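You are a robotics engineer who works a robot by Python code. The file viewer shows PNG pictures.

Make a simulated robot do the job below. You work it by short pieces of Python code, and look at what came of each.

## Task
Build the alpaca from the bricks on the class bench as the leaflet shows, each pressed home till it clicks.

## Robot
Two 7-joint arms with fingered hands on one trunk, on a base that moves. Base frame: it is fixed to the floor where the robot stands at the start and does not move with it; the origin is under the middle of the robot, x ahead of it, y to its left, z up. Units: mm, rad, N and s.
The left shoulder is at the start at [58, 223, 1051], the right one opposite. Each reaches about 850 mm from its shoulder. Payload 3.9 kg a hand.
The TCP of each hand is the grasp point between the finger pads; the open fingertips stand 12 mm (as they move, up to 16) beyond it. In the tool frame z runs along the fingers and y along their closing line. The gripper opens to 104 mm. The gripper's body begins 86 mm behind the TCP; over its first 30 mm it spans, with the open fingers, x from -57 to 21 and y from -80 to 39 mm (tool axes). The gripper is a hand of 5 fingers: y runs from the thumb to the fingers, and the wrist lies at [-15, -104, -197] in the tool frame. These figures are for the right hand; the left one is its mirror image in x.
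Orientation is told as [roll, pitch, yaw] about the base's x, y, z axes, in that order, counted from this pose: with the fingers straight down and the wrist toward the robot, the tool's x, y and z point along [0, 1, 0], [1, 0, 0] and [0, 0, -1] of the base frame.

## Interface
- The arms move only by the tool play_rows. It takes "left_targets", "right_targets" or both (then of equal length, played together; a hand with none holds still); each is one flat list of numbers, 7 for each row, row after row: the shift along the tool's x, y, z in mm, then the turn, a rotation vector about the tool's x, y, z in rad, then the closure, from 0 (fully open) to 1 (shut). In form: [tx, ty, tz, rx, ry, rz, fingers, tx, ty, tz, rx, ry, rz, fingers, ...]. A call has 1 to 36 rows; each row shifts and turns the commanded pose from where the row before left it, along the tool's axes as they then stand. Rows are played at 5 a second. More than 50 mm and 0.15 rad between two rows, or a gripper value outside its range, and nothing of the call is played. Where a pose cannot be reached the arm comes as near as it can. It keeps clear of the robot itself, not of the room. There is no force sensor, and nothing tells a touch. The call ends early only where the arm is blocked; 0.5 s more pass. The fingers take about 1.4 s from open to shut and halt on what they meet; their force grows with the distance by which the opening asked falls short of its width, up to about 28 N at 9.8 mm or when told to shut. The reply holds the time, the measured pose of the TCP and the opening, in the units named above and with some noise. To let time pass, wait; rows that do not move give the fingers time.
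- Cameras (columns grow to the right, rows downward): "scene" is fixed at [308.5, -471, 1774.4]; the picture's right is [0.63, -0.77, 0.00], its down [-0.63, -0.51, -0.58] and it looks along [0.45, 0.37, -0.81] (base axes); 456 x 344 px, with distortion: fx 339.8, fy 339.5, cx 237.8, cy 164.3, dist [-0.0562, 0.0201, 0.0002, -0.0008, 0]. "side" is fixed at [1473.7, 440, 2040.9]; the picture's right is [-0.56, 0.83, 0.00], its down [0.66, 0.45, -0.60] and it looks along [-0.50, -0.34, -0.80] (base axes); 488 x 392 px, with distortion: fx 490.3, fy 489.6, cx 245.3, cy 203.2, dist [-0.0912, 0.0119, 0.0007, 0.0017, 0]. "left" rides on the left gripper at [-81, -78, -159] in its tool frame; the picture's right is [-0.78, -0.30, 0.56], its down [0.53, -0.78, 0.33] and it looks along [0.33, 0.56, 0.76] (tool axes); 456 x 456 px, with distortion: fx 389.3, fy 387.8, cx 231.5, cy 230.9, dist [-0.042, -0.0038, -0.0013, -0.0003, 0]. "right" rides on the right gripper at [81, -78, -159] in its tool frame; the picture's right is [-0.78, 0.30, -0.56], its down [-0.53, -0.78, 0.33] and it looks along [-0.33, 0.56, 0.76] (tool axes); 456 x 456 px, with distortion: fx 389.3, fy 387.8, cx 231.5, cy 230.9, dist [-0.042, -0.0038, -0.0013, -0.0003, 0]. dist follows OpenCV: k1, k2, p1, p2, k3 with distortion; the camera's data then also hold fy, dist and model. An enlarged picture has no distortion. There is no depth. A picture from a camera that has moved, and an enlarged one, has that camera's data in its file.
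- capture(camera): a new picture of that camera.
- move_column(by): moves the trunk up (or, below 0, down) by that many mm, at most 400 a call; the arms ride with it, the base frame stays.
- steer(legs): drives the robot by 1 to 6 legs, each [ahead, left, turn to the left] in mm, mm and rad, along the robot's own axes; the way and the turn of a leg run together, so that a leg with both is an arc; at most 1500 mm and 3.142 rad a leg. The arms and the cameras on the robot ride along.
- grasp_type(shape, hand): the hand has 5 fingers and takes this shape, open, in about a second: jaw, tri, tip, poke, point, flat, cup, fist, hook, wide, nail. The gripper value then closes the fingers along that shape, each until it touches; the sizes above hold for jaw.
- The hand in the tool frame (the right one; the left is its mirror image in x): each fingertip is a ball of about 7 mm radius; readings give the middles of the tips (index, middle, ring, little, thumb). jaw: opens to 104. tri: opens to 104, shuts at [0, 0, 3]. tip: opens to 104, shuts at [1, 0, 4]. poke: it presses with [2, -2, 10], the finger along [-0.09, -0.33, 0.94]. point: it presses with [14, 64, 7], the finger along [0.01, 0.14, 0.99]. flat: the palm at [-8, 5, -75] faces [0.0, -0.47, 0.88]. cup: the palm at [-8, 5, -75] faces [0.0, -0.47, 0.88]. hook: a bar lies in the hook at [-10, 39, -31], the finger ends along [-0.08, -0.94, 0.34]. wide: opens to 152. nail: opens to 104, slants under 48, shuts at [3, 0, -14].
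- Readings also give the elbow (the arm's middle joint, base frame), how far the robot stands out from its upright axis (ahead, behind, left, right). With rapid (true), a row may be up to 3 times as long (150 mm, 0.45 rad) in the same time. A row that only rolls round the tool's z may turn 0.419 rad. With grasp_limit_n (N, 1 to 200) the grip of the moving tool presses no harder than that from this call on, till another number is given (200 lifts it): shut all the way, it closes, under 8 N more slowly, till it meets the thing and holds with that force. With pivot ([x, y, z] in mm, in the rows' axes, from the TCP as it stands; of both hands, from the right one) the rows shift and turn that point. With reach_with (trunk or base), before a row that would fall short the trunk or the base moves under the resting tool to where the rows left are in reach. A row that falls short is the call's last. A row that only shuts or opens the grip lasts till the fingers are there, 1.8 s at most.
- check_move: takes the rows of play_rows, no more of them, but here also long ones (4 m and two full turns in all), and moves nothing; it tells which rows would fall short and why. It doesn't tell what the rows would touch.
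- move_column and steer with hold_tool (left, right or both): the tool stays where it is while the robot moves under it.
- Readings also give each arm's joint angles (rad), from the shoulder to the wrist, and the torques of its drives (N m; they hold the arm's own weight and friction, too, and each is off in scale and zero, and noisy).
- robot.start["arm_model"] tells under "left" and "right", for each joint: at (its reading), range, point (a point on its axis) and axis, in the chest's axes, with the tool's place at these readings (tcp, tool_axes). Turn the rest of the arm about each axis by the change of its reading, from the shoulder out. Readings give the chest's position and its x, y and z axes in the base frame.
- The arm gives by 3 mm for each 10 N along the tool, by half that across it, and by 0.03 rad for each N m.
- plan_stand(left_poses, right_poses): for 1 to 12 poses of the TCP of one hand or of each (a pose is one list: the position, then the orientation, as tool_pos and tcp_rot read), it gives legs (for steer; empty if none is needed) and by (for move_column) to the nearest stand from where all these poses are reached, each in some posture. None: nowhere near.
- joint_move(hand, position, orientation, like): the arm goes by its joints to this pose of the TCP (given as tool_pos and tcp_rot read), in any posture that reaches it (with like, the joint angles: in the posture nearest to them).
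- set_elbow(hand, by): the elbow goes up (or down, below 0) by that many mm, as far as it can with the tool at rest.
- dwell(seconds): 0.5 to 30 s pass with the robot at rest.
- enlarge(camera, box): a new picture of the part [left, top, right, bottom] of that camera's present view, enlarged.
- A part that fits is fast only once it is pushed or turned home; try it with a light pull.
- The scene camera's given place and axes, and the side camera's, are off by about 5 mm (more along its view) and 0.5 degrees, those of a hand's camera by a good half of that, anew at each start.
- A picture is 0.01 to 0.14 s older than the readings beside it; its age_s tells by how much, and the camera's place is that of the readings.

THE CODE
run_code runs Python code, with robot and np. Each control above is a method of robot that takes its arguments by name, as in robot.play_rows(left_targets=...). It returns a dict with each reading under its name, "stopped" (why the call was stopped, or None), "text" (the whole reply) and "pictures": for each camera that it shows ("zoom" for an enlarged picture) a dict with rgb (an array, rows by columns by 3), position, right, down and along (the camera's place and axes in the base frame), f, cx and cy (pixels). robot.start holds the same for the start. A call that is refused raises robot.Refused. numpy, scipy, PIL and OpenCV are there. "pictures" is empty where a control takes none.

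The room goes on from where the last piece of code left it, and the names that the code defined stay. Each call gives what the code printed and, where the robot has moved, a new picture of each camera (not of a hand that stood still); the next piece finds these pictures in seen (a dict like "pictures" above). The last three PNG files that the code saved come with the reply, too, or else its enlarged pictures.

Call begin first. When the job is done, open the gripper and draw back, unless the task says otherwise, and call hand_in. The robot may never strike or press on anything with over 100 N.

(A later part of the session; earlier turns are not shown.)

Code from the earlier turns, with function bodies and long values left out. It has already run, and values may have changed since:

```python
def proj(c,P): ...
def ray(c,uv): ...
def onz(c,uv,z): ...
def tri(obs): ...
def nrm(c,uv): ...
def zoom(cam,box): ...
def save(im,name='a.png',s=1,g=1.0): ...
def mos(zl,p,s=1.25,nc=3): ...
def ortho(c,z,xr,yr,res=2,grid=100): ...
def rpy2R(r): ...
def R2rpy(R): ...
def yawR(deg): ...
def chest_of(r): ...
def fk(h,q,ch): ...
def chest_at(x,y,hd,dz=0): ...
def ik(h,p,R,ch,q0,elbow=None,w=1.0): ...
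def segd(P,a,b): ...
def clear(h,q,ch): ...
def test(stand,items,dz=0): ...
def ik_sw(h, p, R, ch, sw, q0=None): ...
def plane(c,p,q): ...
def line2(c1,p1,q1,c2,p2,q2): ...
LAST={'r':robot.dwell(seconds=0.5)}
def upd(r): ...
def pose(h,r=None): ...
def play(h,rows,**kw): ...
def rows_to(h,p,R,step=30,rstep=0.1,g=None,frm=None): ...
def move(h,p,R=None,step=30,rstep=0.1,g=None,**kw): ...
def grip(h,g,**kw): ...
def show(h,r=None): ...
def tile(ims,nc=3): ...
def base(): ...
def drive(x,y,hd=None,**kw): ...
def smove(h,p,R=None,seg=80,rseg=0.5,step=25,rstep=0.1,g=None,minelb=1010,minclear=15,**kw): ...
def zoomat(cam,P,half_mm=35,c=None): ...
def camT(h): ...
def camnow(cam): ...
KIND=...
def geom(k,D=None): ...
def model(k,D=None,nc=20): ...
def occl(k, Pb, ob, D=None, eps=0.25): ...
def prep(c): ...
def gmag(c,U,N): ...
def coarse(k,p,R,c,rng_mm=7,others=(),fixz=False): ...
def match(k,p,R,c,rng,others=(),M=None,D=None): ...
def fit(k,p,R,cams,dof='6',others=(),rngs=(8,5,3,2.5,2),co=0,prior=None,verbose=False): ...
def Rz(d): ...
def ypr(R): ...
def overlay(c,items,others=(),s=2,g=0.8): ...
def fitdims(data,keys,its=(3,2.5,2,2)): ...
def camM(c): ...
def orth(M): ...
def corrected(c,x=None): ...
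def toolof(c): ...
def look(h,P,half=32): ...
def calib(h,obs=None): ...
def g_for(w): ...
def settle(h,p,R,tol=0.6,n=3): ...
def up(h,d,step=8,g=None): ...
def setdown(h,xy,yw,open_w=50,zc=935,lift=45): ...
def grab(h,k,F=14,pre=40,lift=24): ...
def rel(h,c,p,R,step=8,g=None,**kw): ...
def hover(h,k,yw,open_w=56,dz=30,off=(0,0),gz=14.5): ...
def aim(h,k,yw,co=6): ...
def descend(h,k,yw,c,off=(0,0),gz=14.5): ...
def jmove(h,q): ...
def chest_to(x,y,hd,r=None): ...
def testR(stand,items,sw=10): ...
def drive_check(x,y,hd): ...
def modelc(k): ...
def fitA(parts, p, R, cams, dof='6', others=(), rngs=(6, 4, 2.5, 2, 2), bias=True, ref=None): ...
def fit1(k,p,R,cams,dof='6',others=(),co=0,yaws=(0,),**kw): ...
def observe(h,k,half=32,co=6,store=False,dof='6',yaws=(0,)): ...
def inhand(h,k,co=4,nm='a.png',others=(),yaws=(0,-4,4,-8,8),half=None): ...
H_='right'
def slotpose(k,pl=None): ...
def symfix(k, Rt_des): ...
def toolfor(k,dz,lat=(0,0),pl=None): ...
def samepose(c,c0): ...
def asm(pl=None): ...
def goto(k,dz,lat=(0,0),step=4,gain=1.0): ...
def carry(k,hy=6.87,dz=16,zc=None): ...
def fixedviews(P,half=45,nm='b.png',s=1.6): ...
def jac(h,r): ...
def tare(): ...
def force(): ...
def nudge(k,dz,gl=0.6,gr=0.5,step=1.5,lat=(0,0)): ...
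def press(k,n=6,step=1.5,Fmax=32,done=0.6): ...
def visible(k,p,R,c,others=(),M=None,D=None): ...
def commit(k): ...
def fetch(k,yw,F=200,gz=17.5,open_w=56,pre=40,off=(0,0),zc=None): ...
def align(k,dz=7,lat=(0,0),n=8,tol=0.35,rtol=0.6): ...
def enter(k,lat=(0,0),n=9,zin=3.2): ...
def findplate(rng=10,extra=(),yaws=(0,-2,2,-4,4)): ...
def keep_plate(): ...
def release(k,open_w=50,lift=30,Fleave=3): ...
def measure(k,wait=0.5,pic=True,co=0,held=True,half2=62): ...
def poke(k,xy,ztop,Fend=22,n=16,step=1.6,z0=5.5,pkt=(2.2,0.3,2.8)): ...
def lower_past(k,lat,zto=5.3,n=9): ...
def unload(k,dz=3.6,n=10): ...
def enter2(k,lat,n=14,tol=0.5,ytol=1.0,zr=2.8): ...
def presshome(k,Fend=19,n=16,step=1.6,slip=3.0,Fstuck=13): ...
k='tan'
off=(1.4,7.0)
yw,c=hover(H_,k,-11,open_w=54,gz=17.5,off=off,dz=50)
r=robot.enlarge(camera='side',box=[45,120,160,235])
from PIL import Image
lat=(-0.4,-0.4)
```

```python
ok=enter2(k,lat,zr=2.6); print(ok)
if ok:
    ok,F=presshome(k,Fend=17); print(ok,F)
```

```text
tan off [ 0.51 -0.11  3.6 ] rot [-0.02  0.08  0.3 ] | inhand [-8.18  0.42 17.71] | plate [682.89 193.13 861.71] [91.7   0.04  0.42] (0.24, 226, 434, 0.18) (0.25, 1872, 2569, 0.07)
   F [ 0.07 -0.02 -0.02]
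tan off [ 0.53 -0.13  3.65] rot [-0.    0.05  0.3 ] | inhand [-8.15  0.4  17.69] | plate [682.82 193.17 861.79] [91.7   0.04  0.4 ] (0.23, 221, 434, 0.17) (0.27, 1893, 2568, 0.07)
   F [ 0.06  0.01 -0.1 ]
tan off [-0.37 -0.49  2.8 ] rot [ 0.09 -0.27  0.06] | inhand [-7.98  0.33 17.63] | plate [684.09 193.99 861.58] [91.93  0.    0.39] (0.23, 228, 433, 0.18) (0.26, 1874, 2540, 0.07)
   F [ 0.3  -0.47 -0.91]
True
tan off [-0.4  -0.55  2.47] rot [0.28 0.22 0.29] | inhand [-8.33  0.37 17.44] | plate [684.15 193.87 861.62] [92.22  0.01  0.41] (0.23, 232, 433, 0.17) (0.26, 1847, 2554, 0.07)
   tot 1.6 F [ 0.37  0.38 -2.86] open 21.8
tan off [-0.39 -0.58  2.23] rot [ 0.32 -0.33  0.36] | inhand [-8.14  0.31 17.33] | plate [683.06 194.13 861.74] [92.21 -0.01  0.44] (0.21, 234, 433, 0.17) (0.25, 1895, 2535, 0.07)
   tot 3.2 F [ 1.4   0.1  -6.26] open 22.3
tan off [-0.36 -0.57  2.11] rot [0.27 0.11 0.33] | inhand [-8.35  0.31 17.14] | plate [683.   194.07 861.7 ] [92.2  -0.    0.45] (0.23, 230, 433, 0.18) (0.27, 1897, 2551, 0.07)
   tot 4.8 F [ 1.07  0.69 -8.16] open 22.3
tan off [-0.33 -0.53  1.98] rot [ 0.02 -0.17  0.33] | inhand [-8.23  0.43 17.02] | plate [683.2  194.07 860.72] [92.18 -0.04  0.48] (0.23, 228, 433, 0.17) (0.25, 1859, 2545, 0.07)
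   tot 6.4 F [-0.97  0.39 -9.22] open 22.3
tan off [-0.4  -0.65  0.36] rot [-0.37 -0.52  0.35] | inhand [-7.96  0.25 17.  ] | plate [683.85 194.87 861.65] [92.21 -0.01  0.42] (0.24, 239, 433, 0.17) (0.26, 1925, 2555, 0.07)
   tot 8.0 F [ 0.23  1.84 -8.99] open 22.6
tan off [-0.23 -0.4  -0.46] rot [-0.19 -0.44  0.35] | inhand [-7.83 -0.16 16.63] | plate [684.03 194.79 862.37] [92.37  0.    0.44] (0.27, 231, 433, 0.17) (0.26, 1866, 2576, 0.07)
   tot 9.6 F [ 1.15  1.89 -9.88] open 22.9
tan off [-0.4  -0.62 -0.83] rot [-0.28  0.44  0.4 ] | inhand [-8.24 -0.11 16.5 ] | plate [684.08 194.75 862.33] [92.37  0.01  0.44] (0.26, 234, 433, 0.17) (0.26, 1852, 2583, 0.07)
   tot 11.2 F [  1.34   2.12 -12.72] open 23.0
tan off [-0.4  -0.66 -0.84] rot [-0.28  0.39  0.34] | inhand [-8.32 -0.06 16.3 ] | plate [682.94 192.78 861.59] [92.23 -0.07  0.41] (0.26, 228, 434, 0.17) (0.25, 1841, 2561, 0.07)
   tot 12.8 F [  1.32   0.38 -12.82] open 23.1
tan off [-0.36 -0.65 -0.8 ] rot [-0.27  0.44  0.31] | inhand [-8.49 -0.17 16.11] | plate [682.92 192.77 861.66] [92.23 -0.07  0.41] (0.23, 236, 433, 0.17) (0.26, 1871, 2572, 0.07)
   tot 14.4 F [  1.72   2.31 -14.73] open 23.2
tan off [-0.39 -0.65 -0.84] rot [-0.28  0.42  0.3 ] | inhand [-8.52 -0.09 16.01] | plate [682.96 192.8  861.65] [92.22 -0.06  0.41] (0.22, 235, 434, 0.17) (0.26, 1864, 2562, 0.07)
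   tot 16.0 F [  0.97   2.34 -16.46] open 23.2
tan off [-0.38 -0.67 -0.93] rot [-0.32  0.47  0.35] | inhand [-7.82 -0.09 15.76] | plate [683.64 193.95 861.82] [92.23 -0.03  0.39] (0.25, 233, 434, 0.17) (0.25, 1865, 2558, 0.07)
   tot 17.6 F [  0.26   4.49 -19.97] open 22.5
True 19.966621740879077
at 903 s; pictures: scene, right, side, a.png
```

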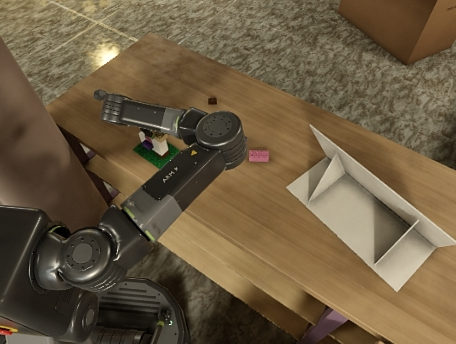

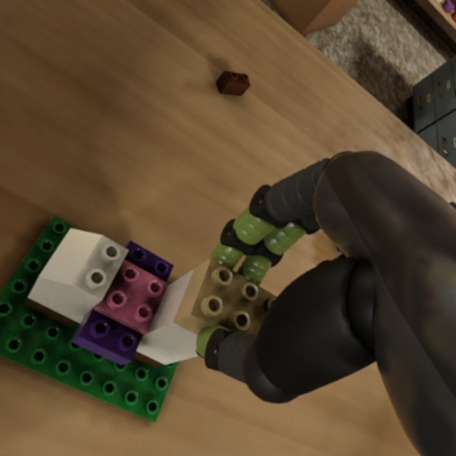

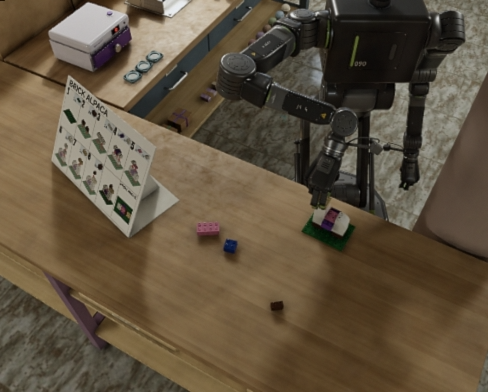

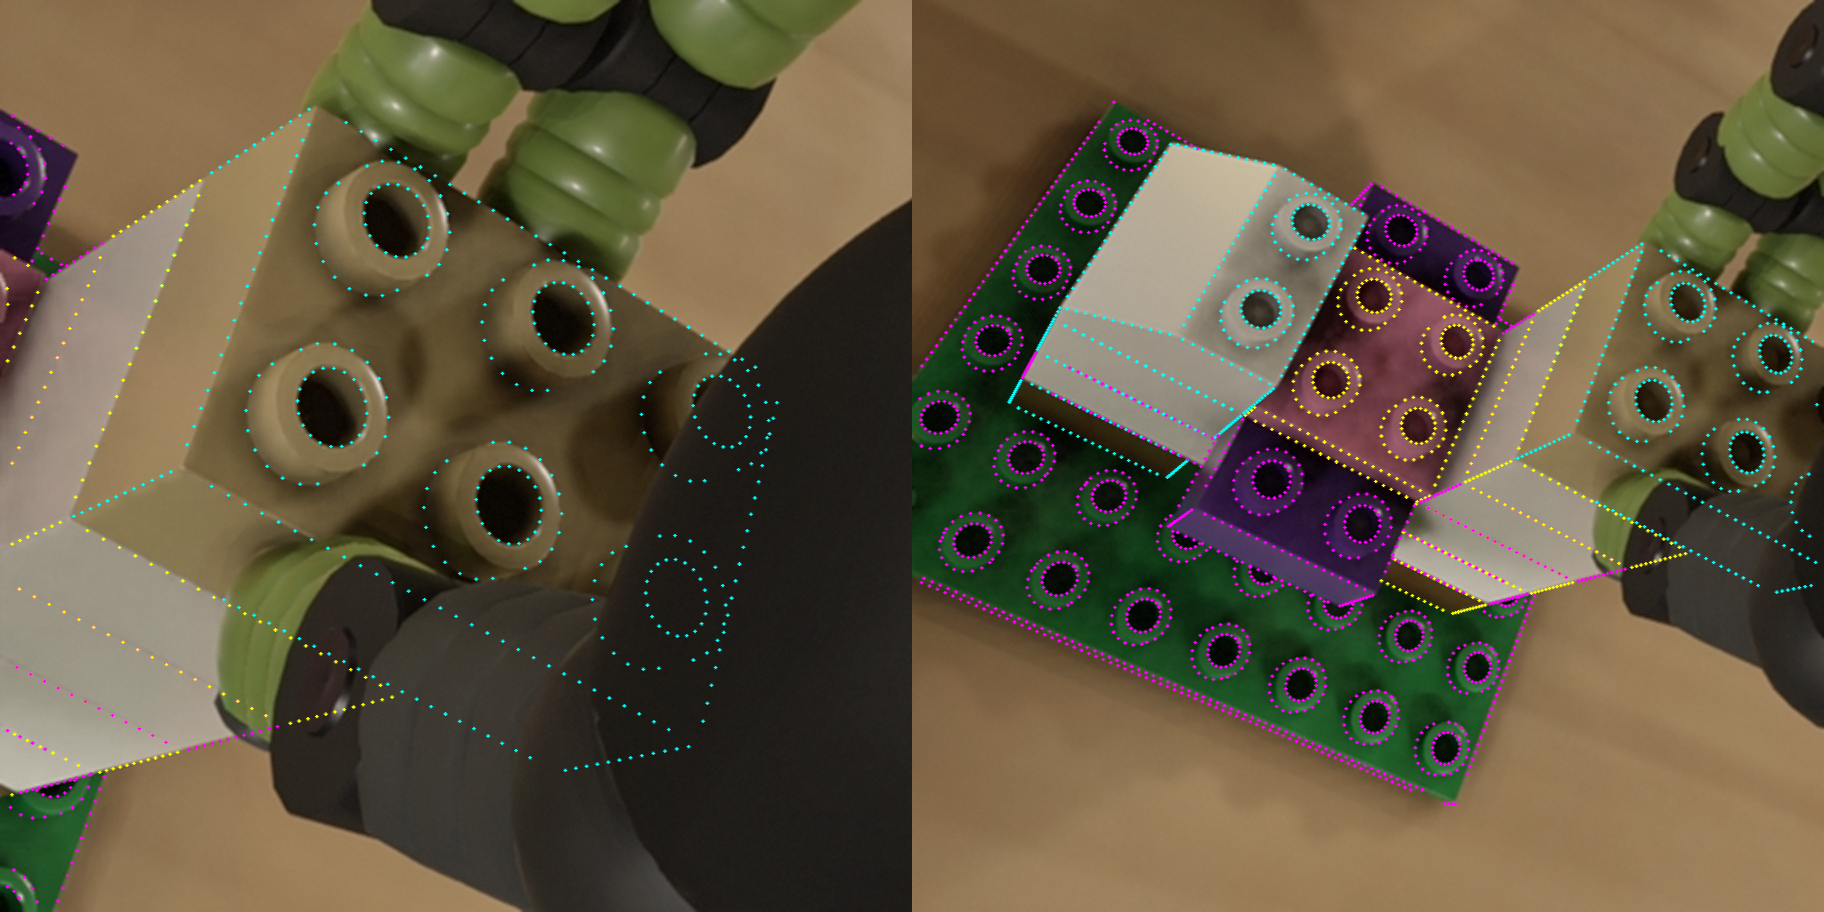

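```python
release(k); show(H_)
fixedviews(np.array([684,180,940.]),85)
```

```text
F [-1.36  1.56 -7.13]
tan off [-0.35 -0.55 -0.75] rot [-0.27  0.43  0.34] | inhand [-7.44  0.08 16.48] | plate [684.34 195.4  861.68] [92.46 -0.12  0.34] (0.22, 238, 433, 0.16) (0.27, 1913, 2553, 0.07)
tan off [-0.37 -0.54 -0.8 ] rot [-0.26  0.41  0.28] | inhand [-8.55  0.49 41.85] | plate [683.99 195.24 862.21] [92.34 -0.02  0.32] (0.24, 320, 434, 0.14) (0.27, 1990, 2656, 0.07)
right pos [686.2, 161.8, 1005.1] rot [ 1.6  -0.17  2.46] open 50.2 elbow [642.7, -154.9, 1239.4] q [ 1.78  0.71 -1.78  1.96  1.04 -1.58  1.84] clear [226, 178] t 908.7
at 909 s; pictures: scene, right, side, a.png, b.png
```

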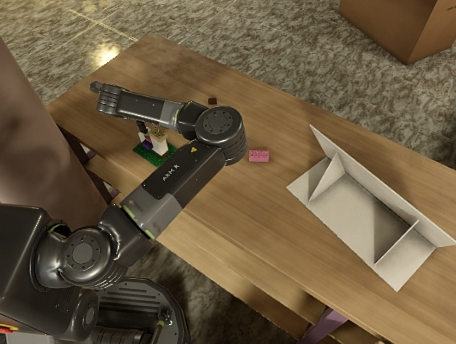

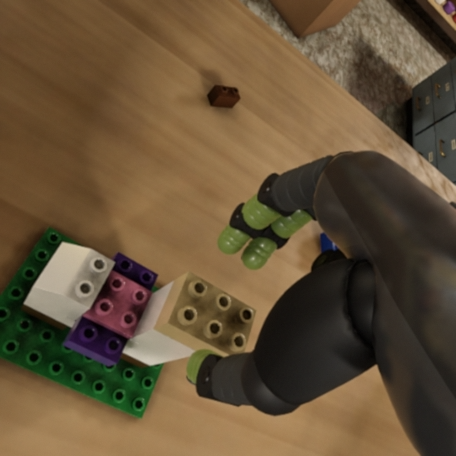

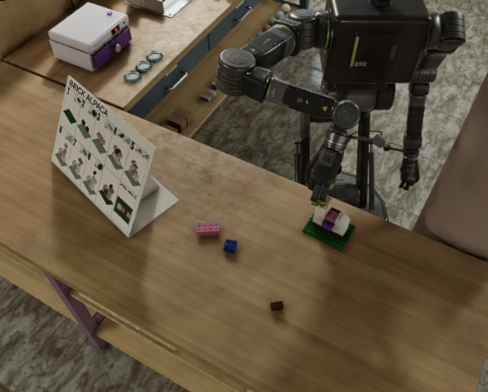

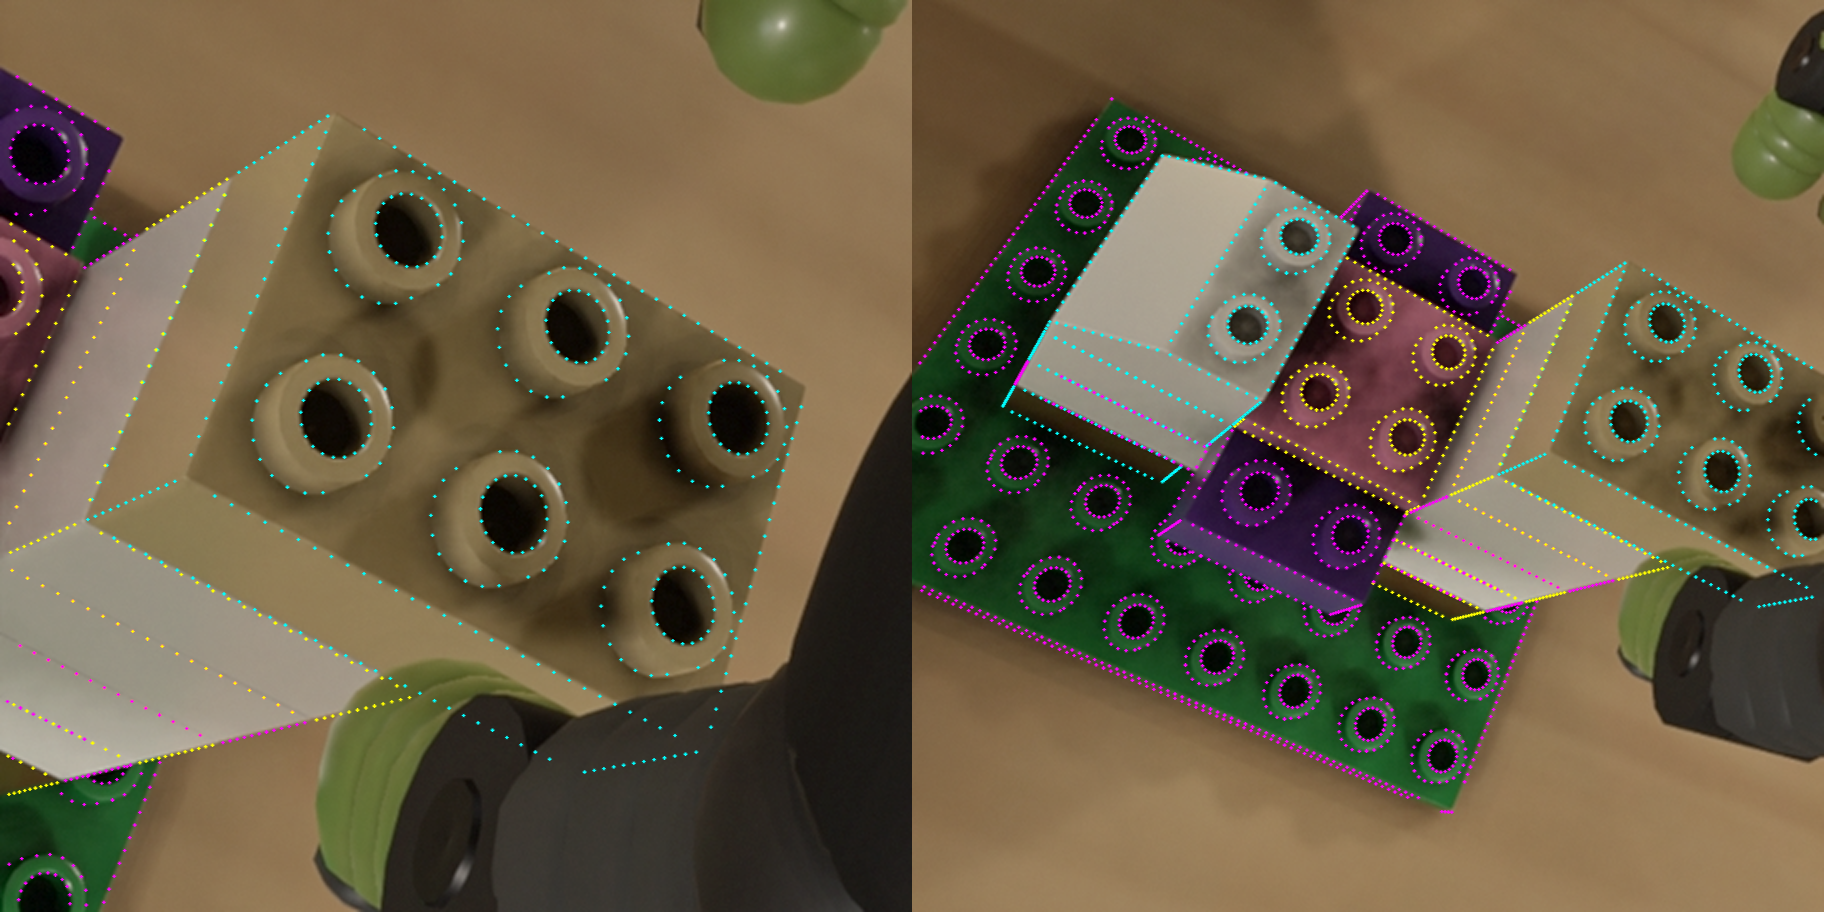

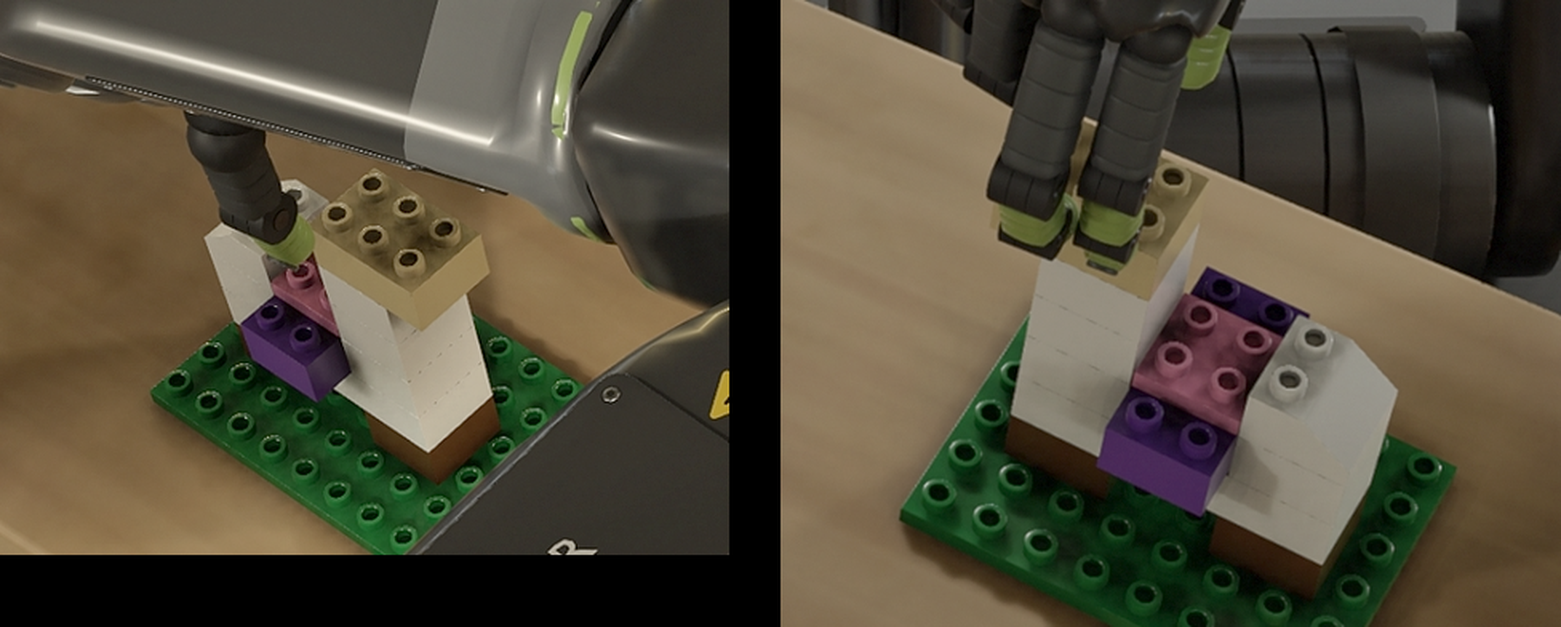

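```python
commit('tan'); k='ear'; print(KIND[k])
up(H_,35,12)
def chk(targets):
    fr=pose(H_); rows=[]
    for p,R in targets:
        rows+=rows_to(H_,np.array(p,float),R,400,1.0,frm=fr); fr=(np.array(p,float),R)
    r=robot.check_move(**{H_+'_targets':[float(x) for x in np.ravel(rows)]}); print(r['text'][:700] if isinstance(r,dict) else r)
chk([([800,190,1040],yawR(30)),([976,199,960],yawR(43)),([976,199,878],yawR(43))])
chk([([685,171,1040],yawR(92)),([685,171,985],yawR(92))])
```

```text
(1, 2, 'B')
right hand would fall short: row 2, 3 (row 2: the arm is stretched; short by 16.0 mm and 0.017 rad; the last pose is in reach with the trunk moved by -200.0 mm; with reach_with the robot looks for a place from which the rows are in reach)
right fingertips at the last pose, as now bent (base frame): [[992.0, 226.0, 873.0], [1004.0, 213.0, 873.0], [987.0, 174.0, 932.0], [994.0, 165.0, 939.0], [951.0, 175.0, 874.0]]
every row is in reach
right fingertips at the last pose, as now bent (base frame): [[674.0, 202.0, 981.0], [691.0, 202.0, 981.0], [710.0, 164.0, 1040.0], [721.0, 163.0, 1047.0], [685.0, 137.0, 982.0]]
at 910 s; pictures: scene, right, side
```

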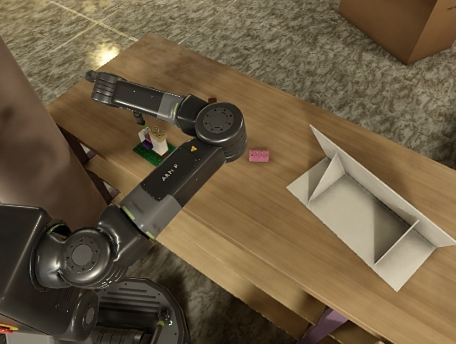

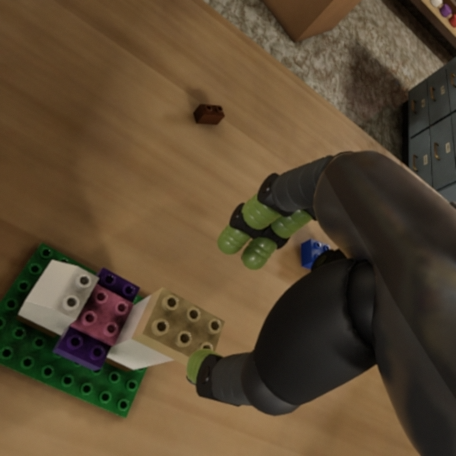

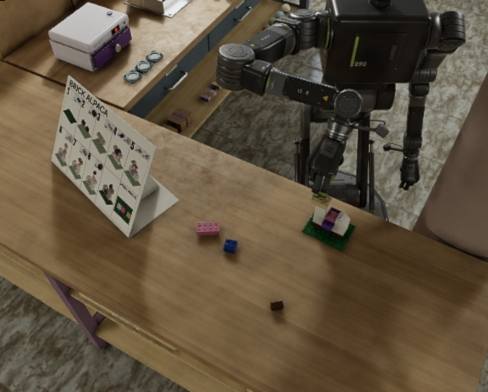

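```python
print(base(), LAST['r']['text'][:1500])
for t in [(220,45,35),(240,45,35),(255,40,35),(265,30,35),(260,45,32)]:
    print(t,drive_check(*t))
ch=chest_of(LAST['r']); print(ch)
```

```text
[173.3   32.4    0.61] time_s: 909.8
left_tool_pos: [-19.8, 247.8, 404.6]
left_tcp_rot: [0.11, 0.307, 0.567]
left_opening: 16.8
left_shape: tri
left_fingertips: [[-8.3, 15.2, 3.7], [9.2, 15.4, 3.6], [25.3, -6.7, -55.0], [36.2, -7.5, -61.5], [0.0, -15.5, 2.6]]
left_joint angles: [-0.583, 0.119, 0.009, 0.927, -0.134, 0.021, 0.115]
left_joint torques: [-5.63, 1.71, 0.9, 1.92, 0.03, 0.49, 0.03]
left_elbow: [-99.3, 157.2, 917.6]
right_tool_pos: [686.5, 162.4, 1041.2]
right_tcp_rot: [0.028, -0.003, 0.043]
right_opening: 50.2
right_shape: tri
right_fingertips: [[8.9, 31.7, 3.8], [-7.6, 32.0, 3.9], [-24.8, -8.0, -55.1], [-36.4, -7.9, -62.1], [0.3, -32.4, 2.7]]
right_joint angles: [1.838, 0.712, -1.73, 1.946, 1.105, -1.623, 1.796]
right_joint torques: [13.02, -1.43, 5.85, -1.51, -0.71, -0.17, 0.07]
right_elbow: [638.3, -161.0, 1254.6]
right joints allow a turn about the tool's z of: [1.92, -4.189]
trunk travel left (down, up): [-307.0, 84.0]
robot x, y, heading: [173.3, 32.4, 0.612]
stands out: [549.0, 363.0, 343.0, 490.0]
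chest position: [156.2, 16.2, 1194.7]
chest axes: [[0.8181, 0.5746, -0.0244], [-0.5748, 0.8183, 0.0002], [0.0201, 0.0138, 0.9997]]
(220, 45, 35) [199. 177.]
(240, 45, 35) [184. 165.]
(255, 40, 35) [171. 160.]
(265, 30, 35) [160. 164.]
(260, 45, 32) [169. 143.]
(array([ 156.2,   16.2, 1194.7]), array([[ 0.82, -0.57,  0.02],
       [ 0.57,  0.82,  0.01],
       [-0.02,  0.  ,  1.  ]]))
at 910 s; pictures: none, as the robot has not moved
```

```python
r=drive(248,42); print(r.get('stopped')); show(H_)
chk([([850,190,1040],yawR(30)),([976,199,960],yawR(43)),([976,199,876],yawR(43))])
chk([([750,171,1040],yawR(50)),([685,171,1040],yawR(92)),([685,171,985],yawR(92))])
```

```text
base [254.1  40.4] 34.95042550298022
None
right pos [762.1, 171.4, 1040.9] rot [1.6  0.06 2.41] open 50.2 elbow [717.1, -150.7, 1255.7] q [ 1.84  0.71 -1.73  1.95  1.1  -1.62  1.8 ] clear [178, 216] t 911.5
every row is in reach
right fingertips at the last pose, as now bent (base frame): [[993.0, 227.0, 872.0], [1005.0, 215.0, 872.0], [988.0, 176.0, 931.0], [995.0, 167.0, 938.0], [952.0, 176.0, 873.0]]
every row is in reach
right fingertips at the last pose, as now bent (base frame): [[675.0, 203.0, 981.0], [692.0, 203.0, 981.0], [710.0, 165.0, 1040.0], [721.0, 164.0, 1047.0], [686.0, 138.0, 982.0]]
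at 912 s; pictures: scene, right, left, side
```

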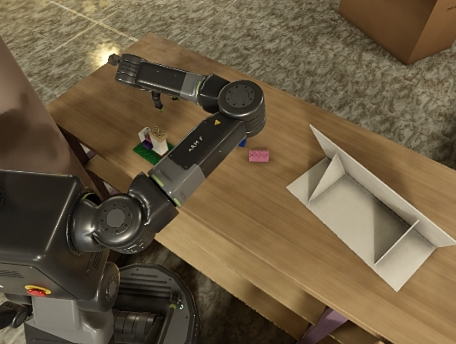

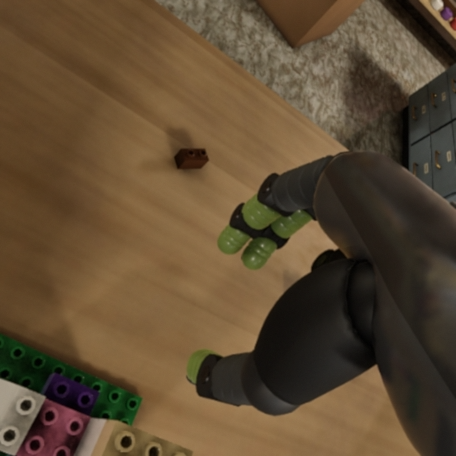

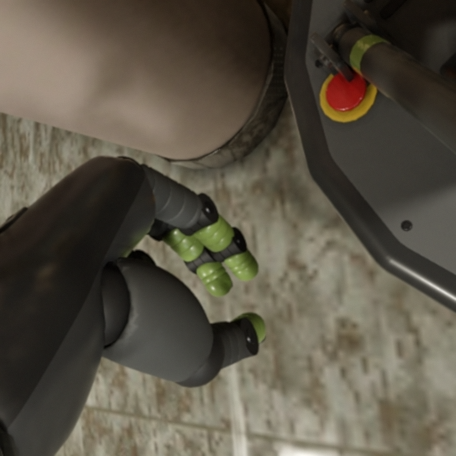

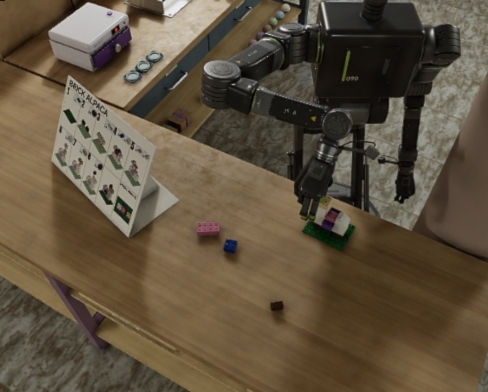

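```python
smove(H_,[860,195,1030],yawR(30),g=g_for(42)); smove(H_,[976,199,950],yawR(43)); show(H_)
yw,c=hover(H_,k,43,open_w=42,gz=17,dz=32); print(yw); show(H_)
```

```text
right pos [974.3, 203.0, 949.8] rot [-0.17  0.17 42.74] open 42.5 elbow [717.9, -113.2, 1178.0] q [ 1.54  0.62 -1.64  0.98  1.41 -0.84  0.3 ] clear [157, 379] t 915.9
  ear [977.07 199.72 860.01] [43.72  0.    0.  ] (0.34, 188, 208, 0.33)
43.72498232123306
right pos [976.9, 195.7, 910.4] rot [-0.17  0.   43.26] open 42.5 elbow [721.4, -116.8, 1164.4] q [ 1.49  0.61 -1.68  0.95  1.42 -0.76  0.28] clear [154, 385] t 917.4
at 917 s; pictures: scene, right, side, a.png
```

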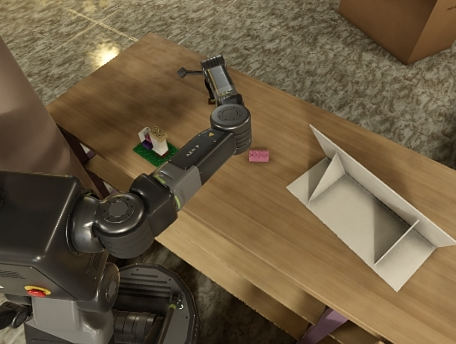

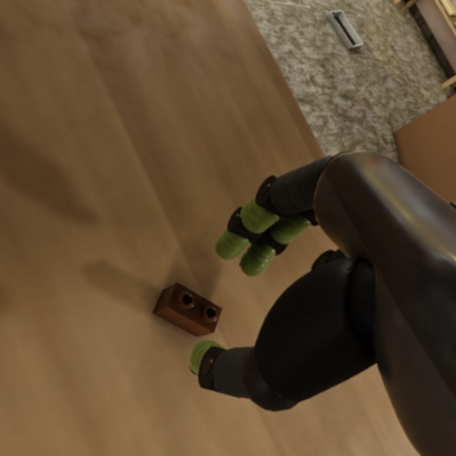

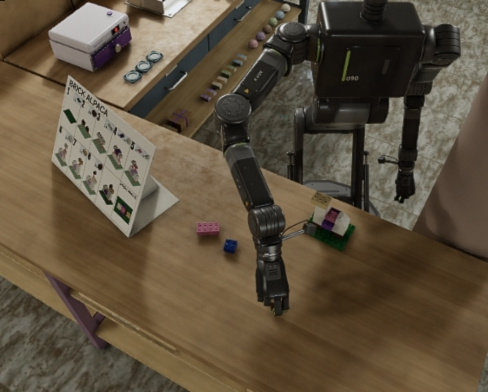

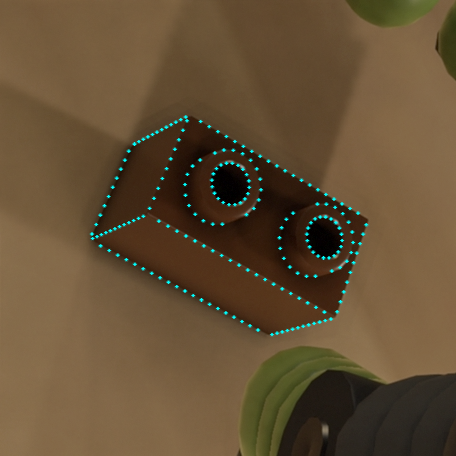

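```python
descend(H_,k,yw,c,gz=17)
grab(H_,k,F=20,pre=24)
upd(robot.dwell(seconds=1.5)); inhand(H_,k,co=2,nm='b.png'); show(H_)
```

```text
ear [975.69 199.3  861.96] [43.61  0.    0.  ] (0.33, 176, 208, 0.29)
 rest [-0.35 -0.23 -4.63]
right pos [975.4, 199.2, 877.8] rot [ 0.06  0.   43.43] open 42.5 elbow [717.7, -105.9, 1144.6] q [ 1.43  0.58 -1.66  0.89  1.43 -0.71  0.24] clear [158, 384] t 919.9
opening 11.2 [[9.7, 10.0, 3.5], [-9.1, 12.3, 3.9], [-24.8, -7.3, -57.2], [-35.9, -8.6, -64.1], [0.1, -13.6, 2.5]]
 held ear tool [-1.32 -0.19 17.68] world [976.01 197.33 885.4 ] [48.14  2.11 -2.1 ] (0.25, 139, 208, 0.26)
 held ear tool [-1.44 -0.25 17.51] world [976.27 197.07 885.33] [47.91  1.85 -2.02] (0.24, 137, 208, 0.26)
right pos [976.3, 198.1, 903.8] rot [ 0.06  0.   43.43] open 9.9 elbow [720.1, -115.5, 1157.0] q [ 1.47  0.6  -1.65  0.93  1.42 -0.75  0.26] clear [154, 385] t 924.9
at 925 s; pictures: scene, right, side, a.png, b.png
```

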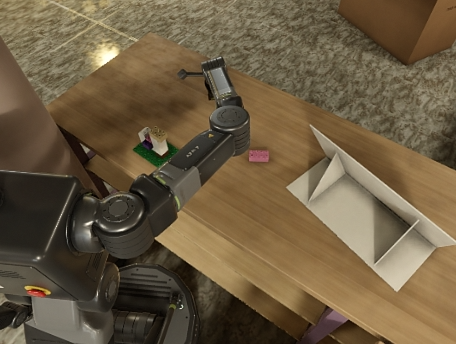

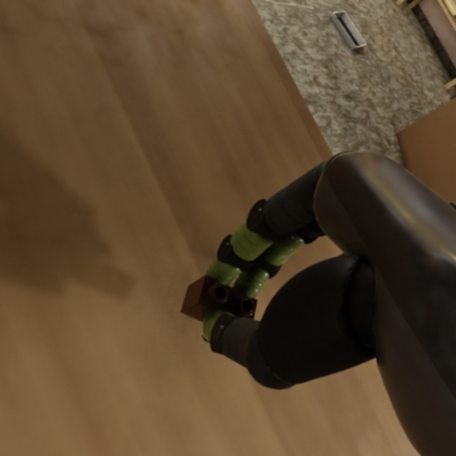

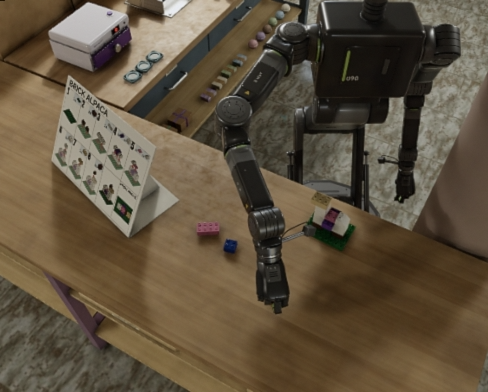

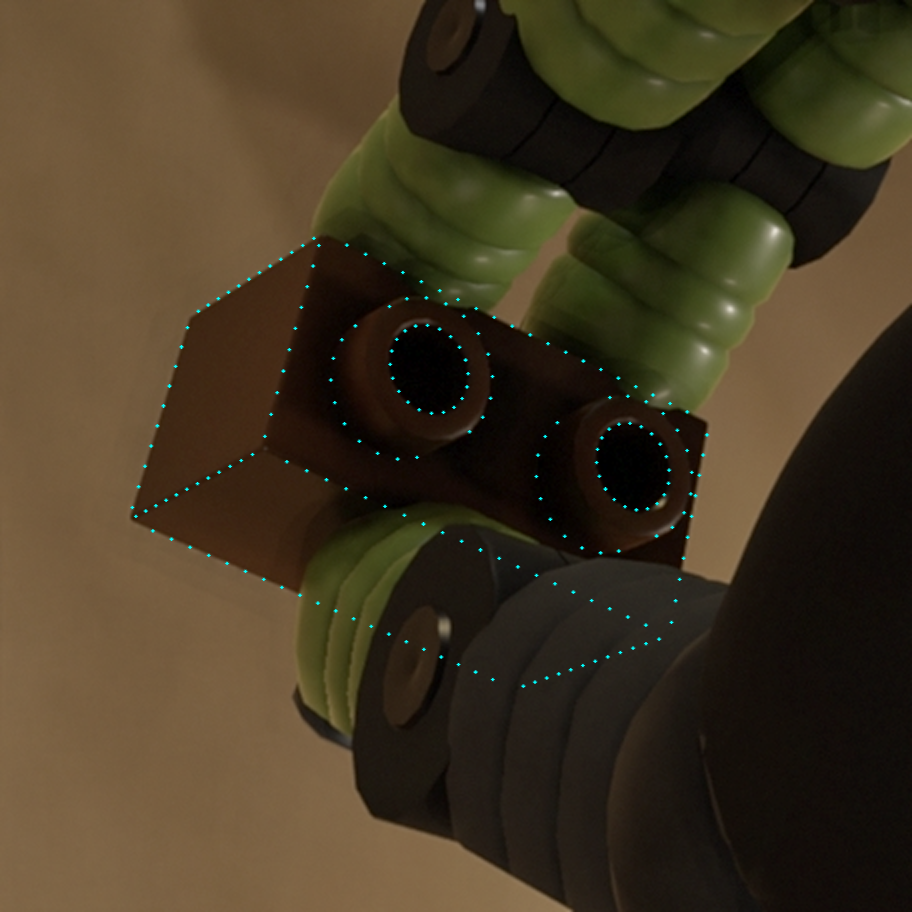

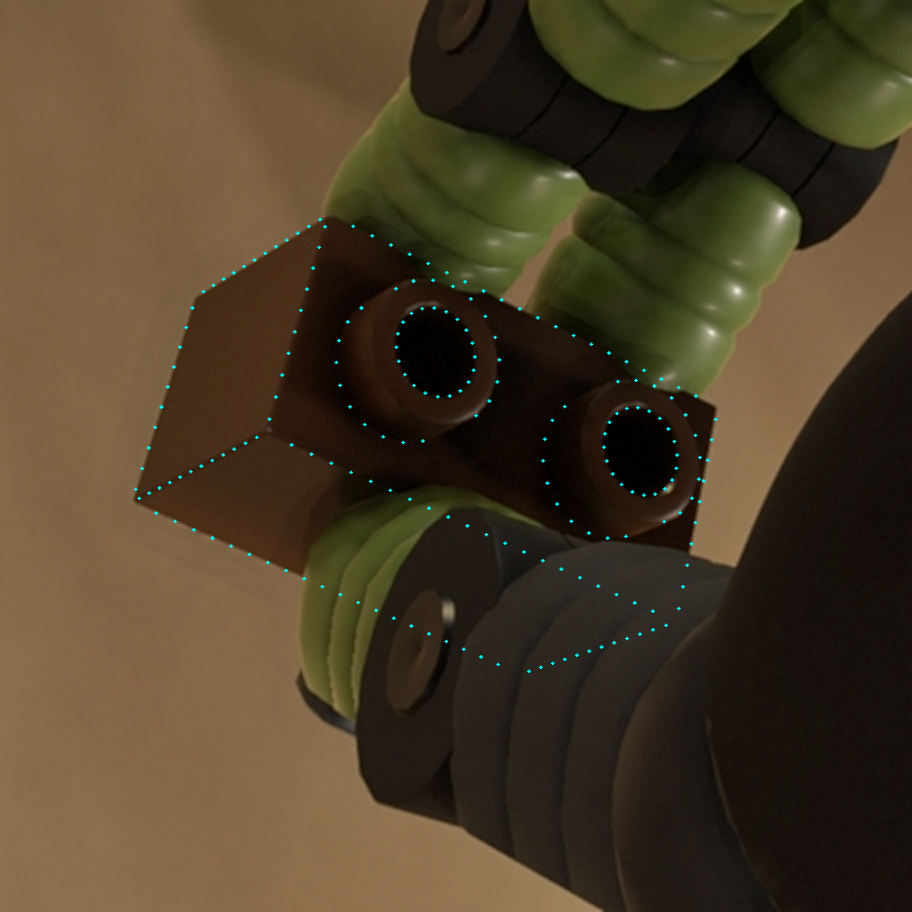

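```python
up(H_,60,15)
smove(H_,[880,185,1045],yawR(60)); show(H_)
print(drive_check(190,33,35))
r=drive(190,33); print(r.get('stopped')); show(H_)
smove(H_,[750,172,1045],yawR(88)); show(H_)
inhand(H_,k,co=2)
```

```text
right pos [880.3, 184.9, 1043.3] rot [-0.17 -0.4  59.82] open 9.9 elbow [718.2, -188.3, 1225.1] q [ 1.73  0.84 -1.63  1.44  1.53 -0.98  0.2 ] clear [149, 343] t 928.9
[149. 162.]
base [188.1  28.9] 35.12231284151947
None
right pos [816.8, 177.3, 1044.9] rot [-0.17 -0.4  59.82] open 9.9 elbow [651.4, -197.1, 1223.6] q [ 1.73  0.84 -1.63  1.44  1.53 -0.98  0.2 ] clear [203, 306] t 930.5
right pos [749.7, 172.3, 1045.3] rot [-0.23 -0.06 88.06] open 9.9 elbow [647.2, -211.6, 1212.2] q [ 1.66  0.89 -1.51  1.53  1.79 -1.06 -0.32] clear [196, 304] t 931.9
 held ear tool [-1.36 -0.3  17.33] world [ 750.63  171.6  1027.19] [92.15  1.84 -2.62] (0.29, 135, 208, 0.26)
at 932 s; pictures: scene, right, left, side, a.png
```

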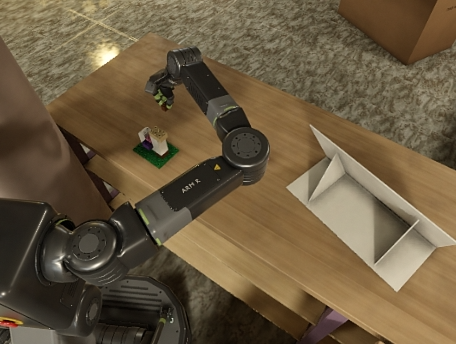

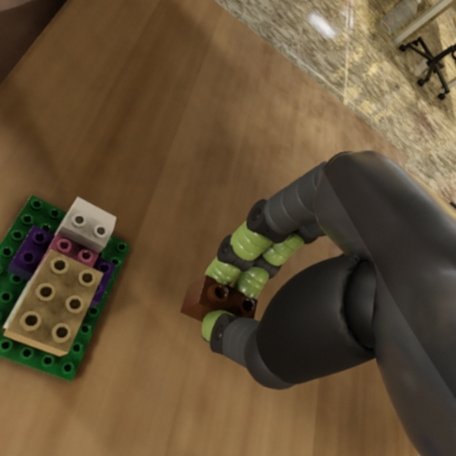

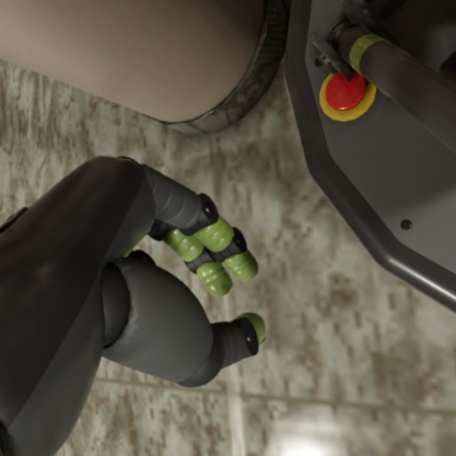

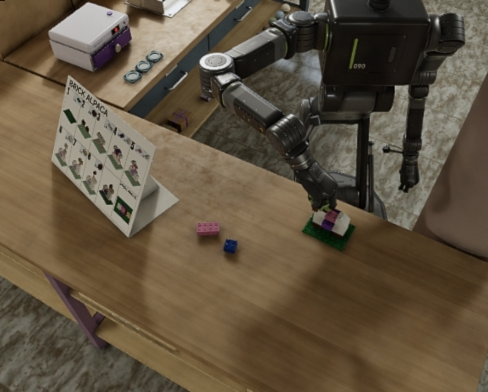

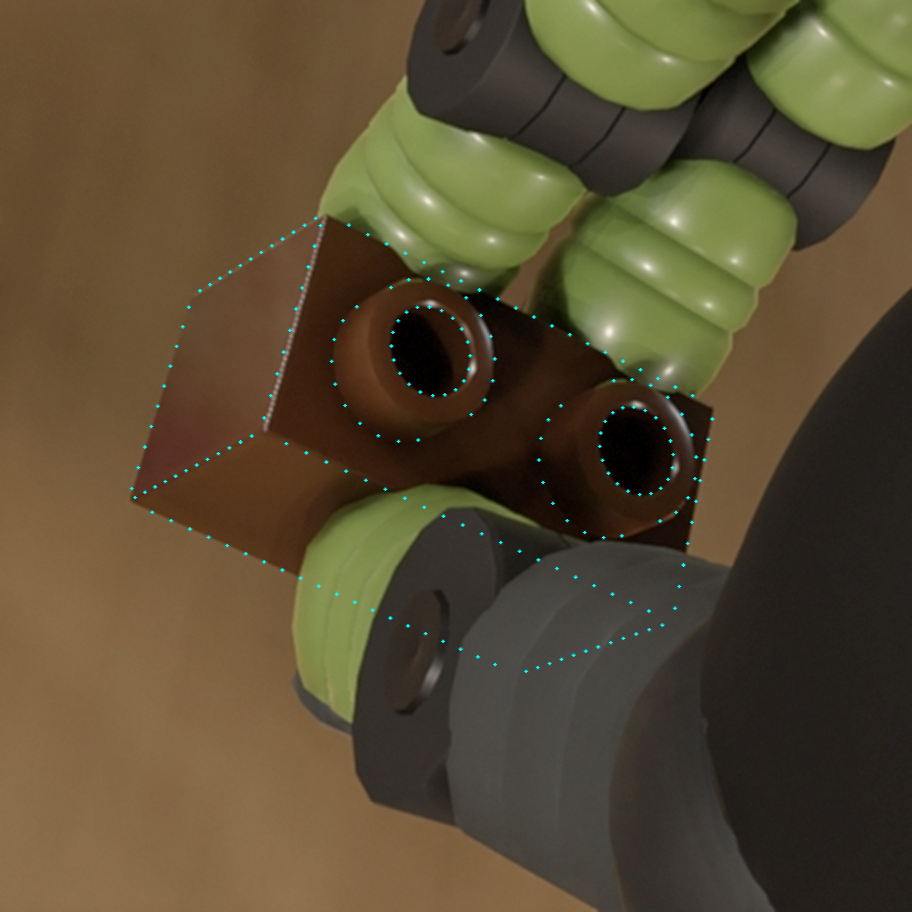

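```python
carry(k,hy=90,dz=20); measure(k,co=3)
```

```text
right pos [684.4, 172.0, 1021.5] rot [ 2.52 -1.32 88.35] open 9.9 elbow [645.9, -231.5, 1199.9] q [ 1.63  0.95 -1.55  1.78  1.73 -0.96 -0.13] clear [194, 262] t 933.9
ear off [ 0.99  0.53 20.22] rot [-0.51  0.22  0.07] | inhand [-1.47 -0.32 17.33] | plate [682.13 193.68 862.75] [92.51  0.24  0.39] (0.31, 149, 208, 0.26) (0.3, 2097, 2859, 0.06)
at 934 s; pictures: scene, right, side, a.png
```

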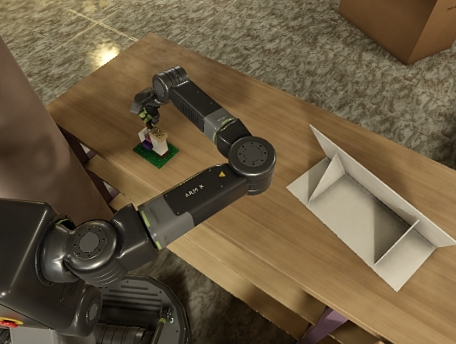

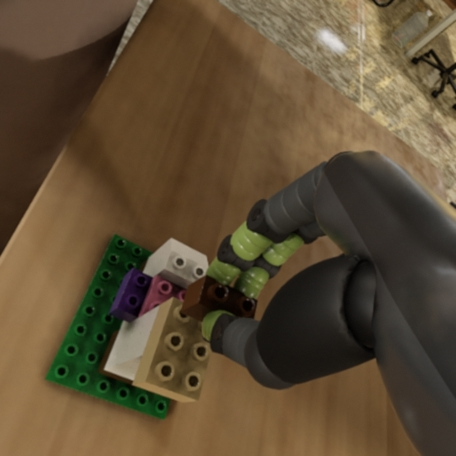

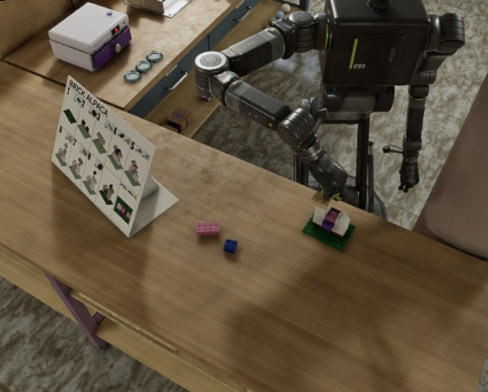

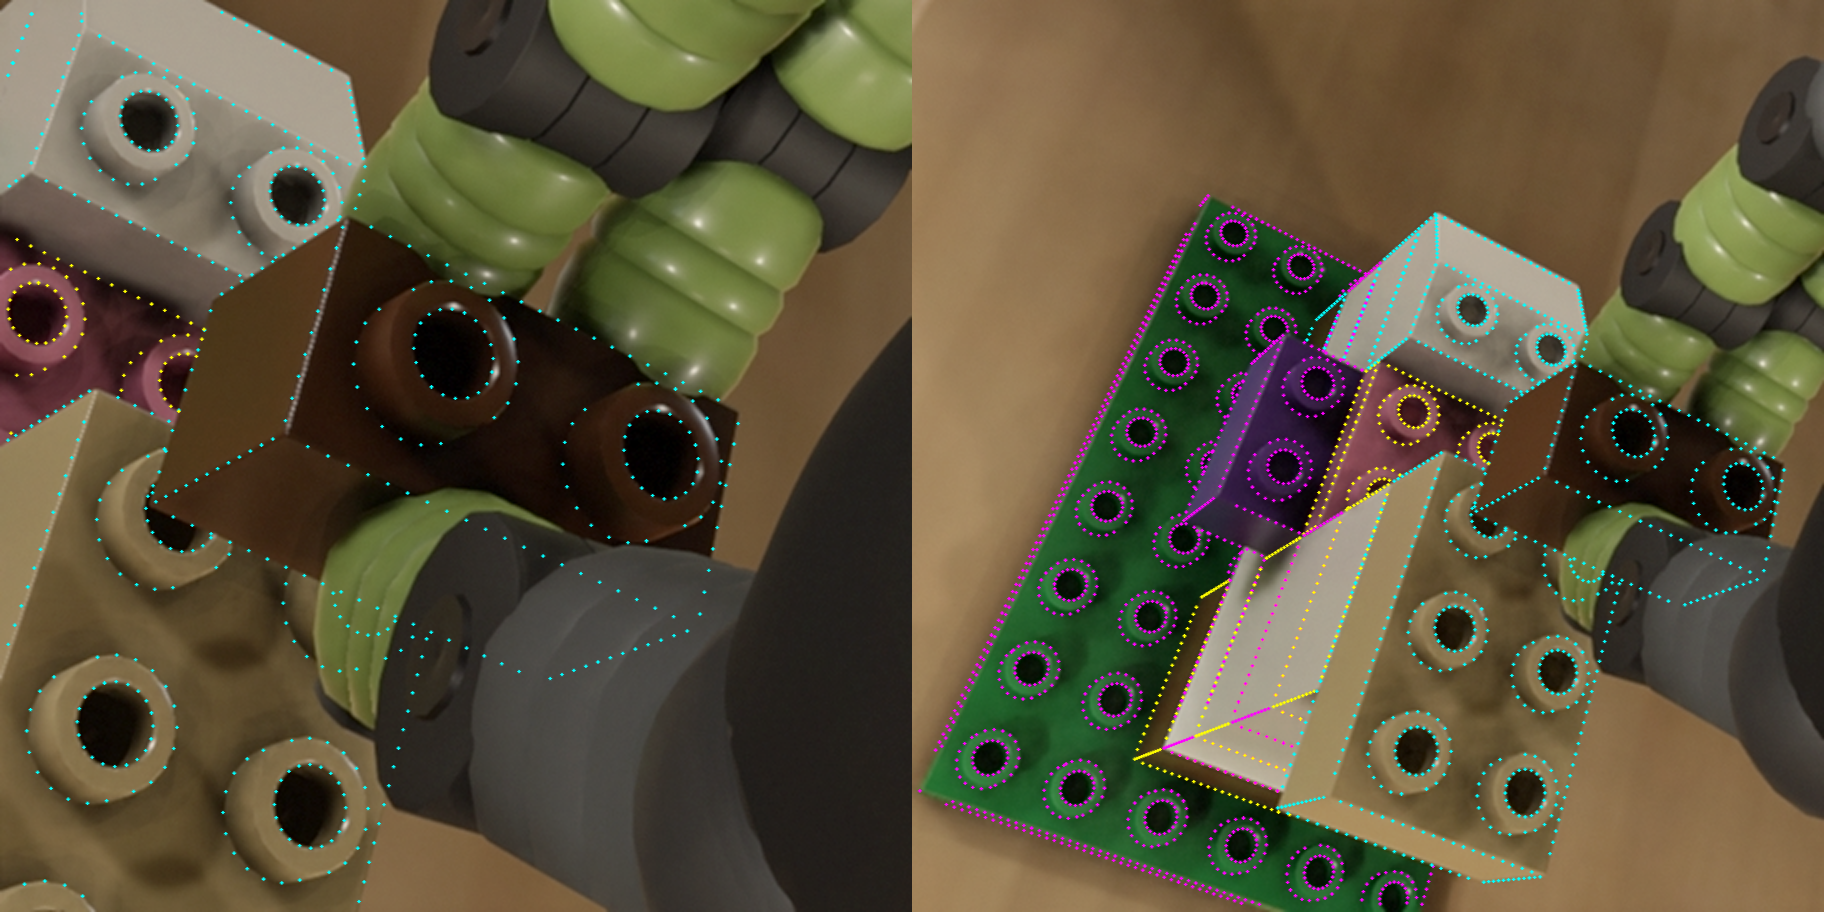

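```python
lat=(0.25,-0.25)
print(align(k,7,lat,tol=0.6,rtol=0.9,n=5)); tare(); measure(k); show(H_)
```

```text
ear off [-0.11  0.58  6.78] rot [-0.14 -0.22  0.04] | inhand [-1.36 -0.38 17.19] | plate [682.66 193.81 861.99] [92.37  0.21  0.45] (0.31, 149, 208, 0.25) (0.32, 1969, 2836, 0.06)
ear off [ 0.85 -0.19  7.26] rot [ 0.35  0.05 -0.37] | inhand [-1.4  -0.45 17.42] | plate [682.29 193.49 861.98] [92.42  0.22  0.43] (0.33, 140, 208, 0.26) (0.31, 1990, 2820, 0.06)
ear off [0.87 0.01 7.44] rot [ 0.35 -0.03 -0.29] | inhand [-1.32 -0.48 17.3 ] | plate [682.42 193.48 861.93] [92.42  0.21  0.42] (0.36, 148, 208, 0.26) (0.32, 1996, 2834, 0.06)
ear off [ 0.37 -0.93  6.02] rot [-0.44  0.25 -0.36] | inhand [-1.45 -0.49 17.47] | plate [682.89 194.41 861.86] [92.5   0.19  0.39] (0.29, 149, 208, 0.26) (0.3, 1982, 2810, 0.06)
ear off [ 0.04 -0.27  6.95] rot [ 0.36 -0.2   0.25] | inhand [-1.31 -0.46 17.32] | plate [683.46 194.39 861.06] [92.47  0.2   0.38] (0.36, 148, 208, 0.26) (0.3, 1971, 2812, 0.06)
False
ear off [ 0.05 -0.36  6.77] rot [0.28 0.05 0.1 ] | inhand [-1.41 -0.49 17.43] | plate [683.48 194.38 861.12] [92.47  0.19  0.37] (0.33, 141, 208, 0.26) (0.31, 1983, 2816, 0.06)
right pos [686.0, 172.1, 1007.8] rot [ 3.09 -1.66 89.04] open 10.0 elbow [643.9, -233.8, 1196.0] q [ 1.59  0.96 -1.54  1.77  1.73 -0.93 -0.17] clear [191, 264] t 940.9
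at 941 s; pictures: scene, right, side, a.png
```

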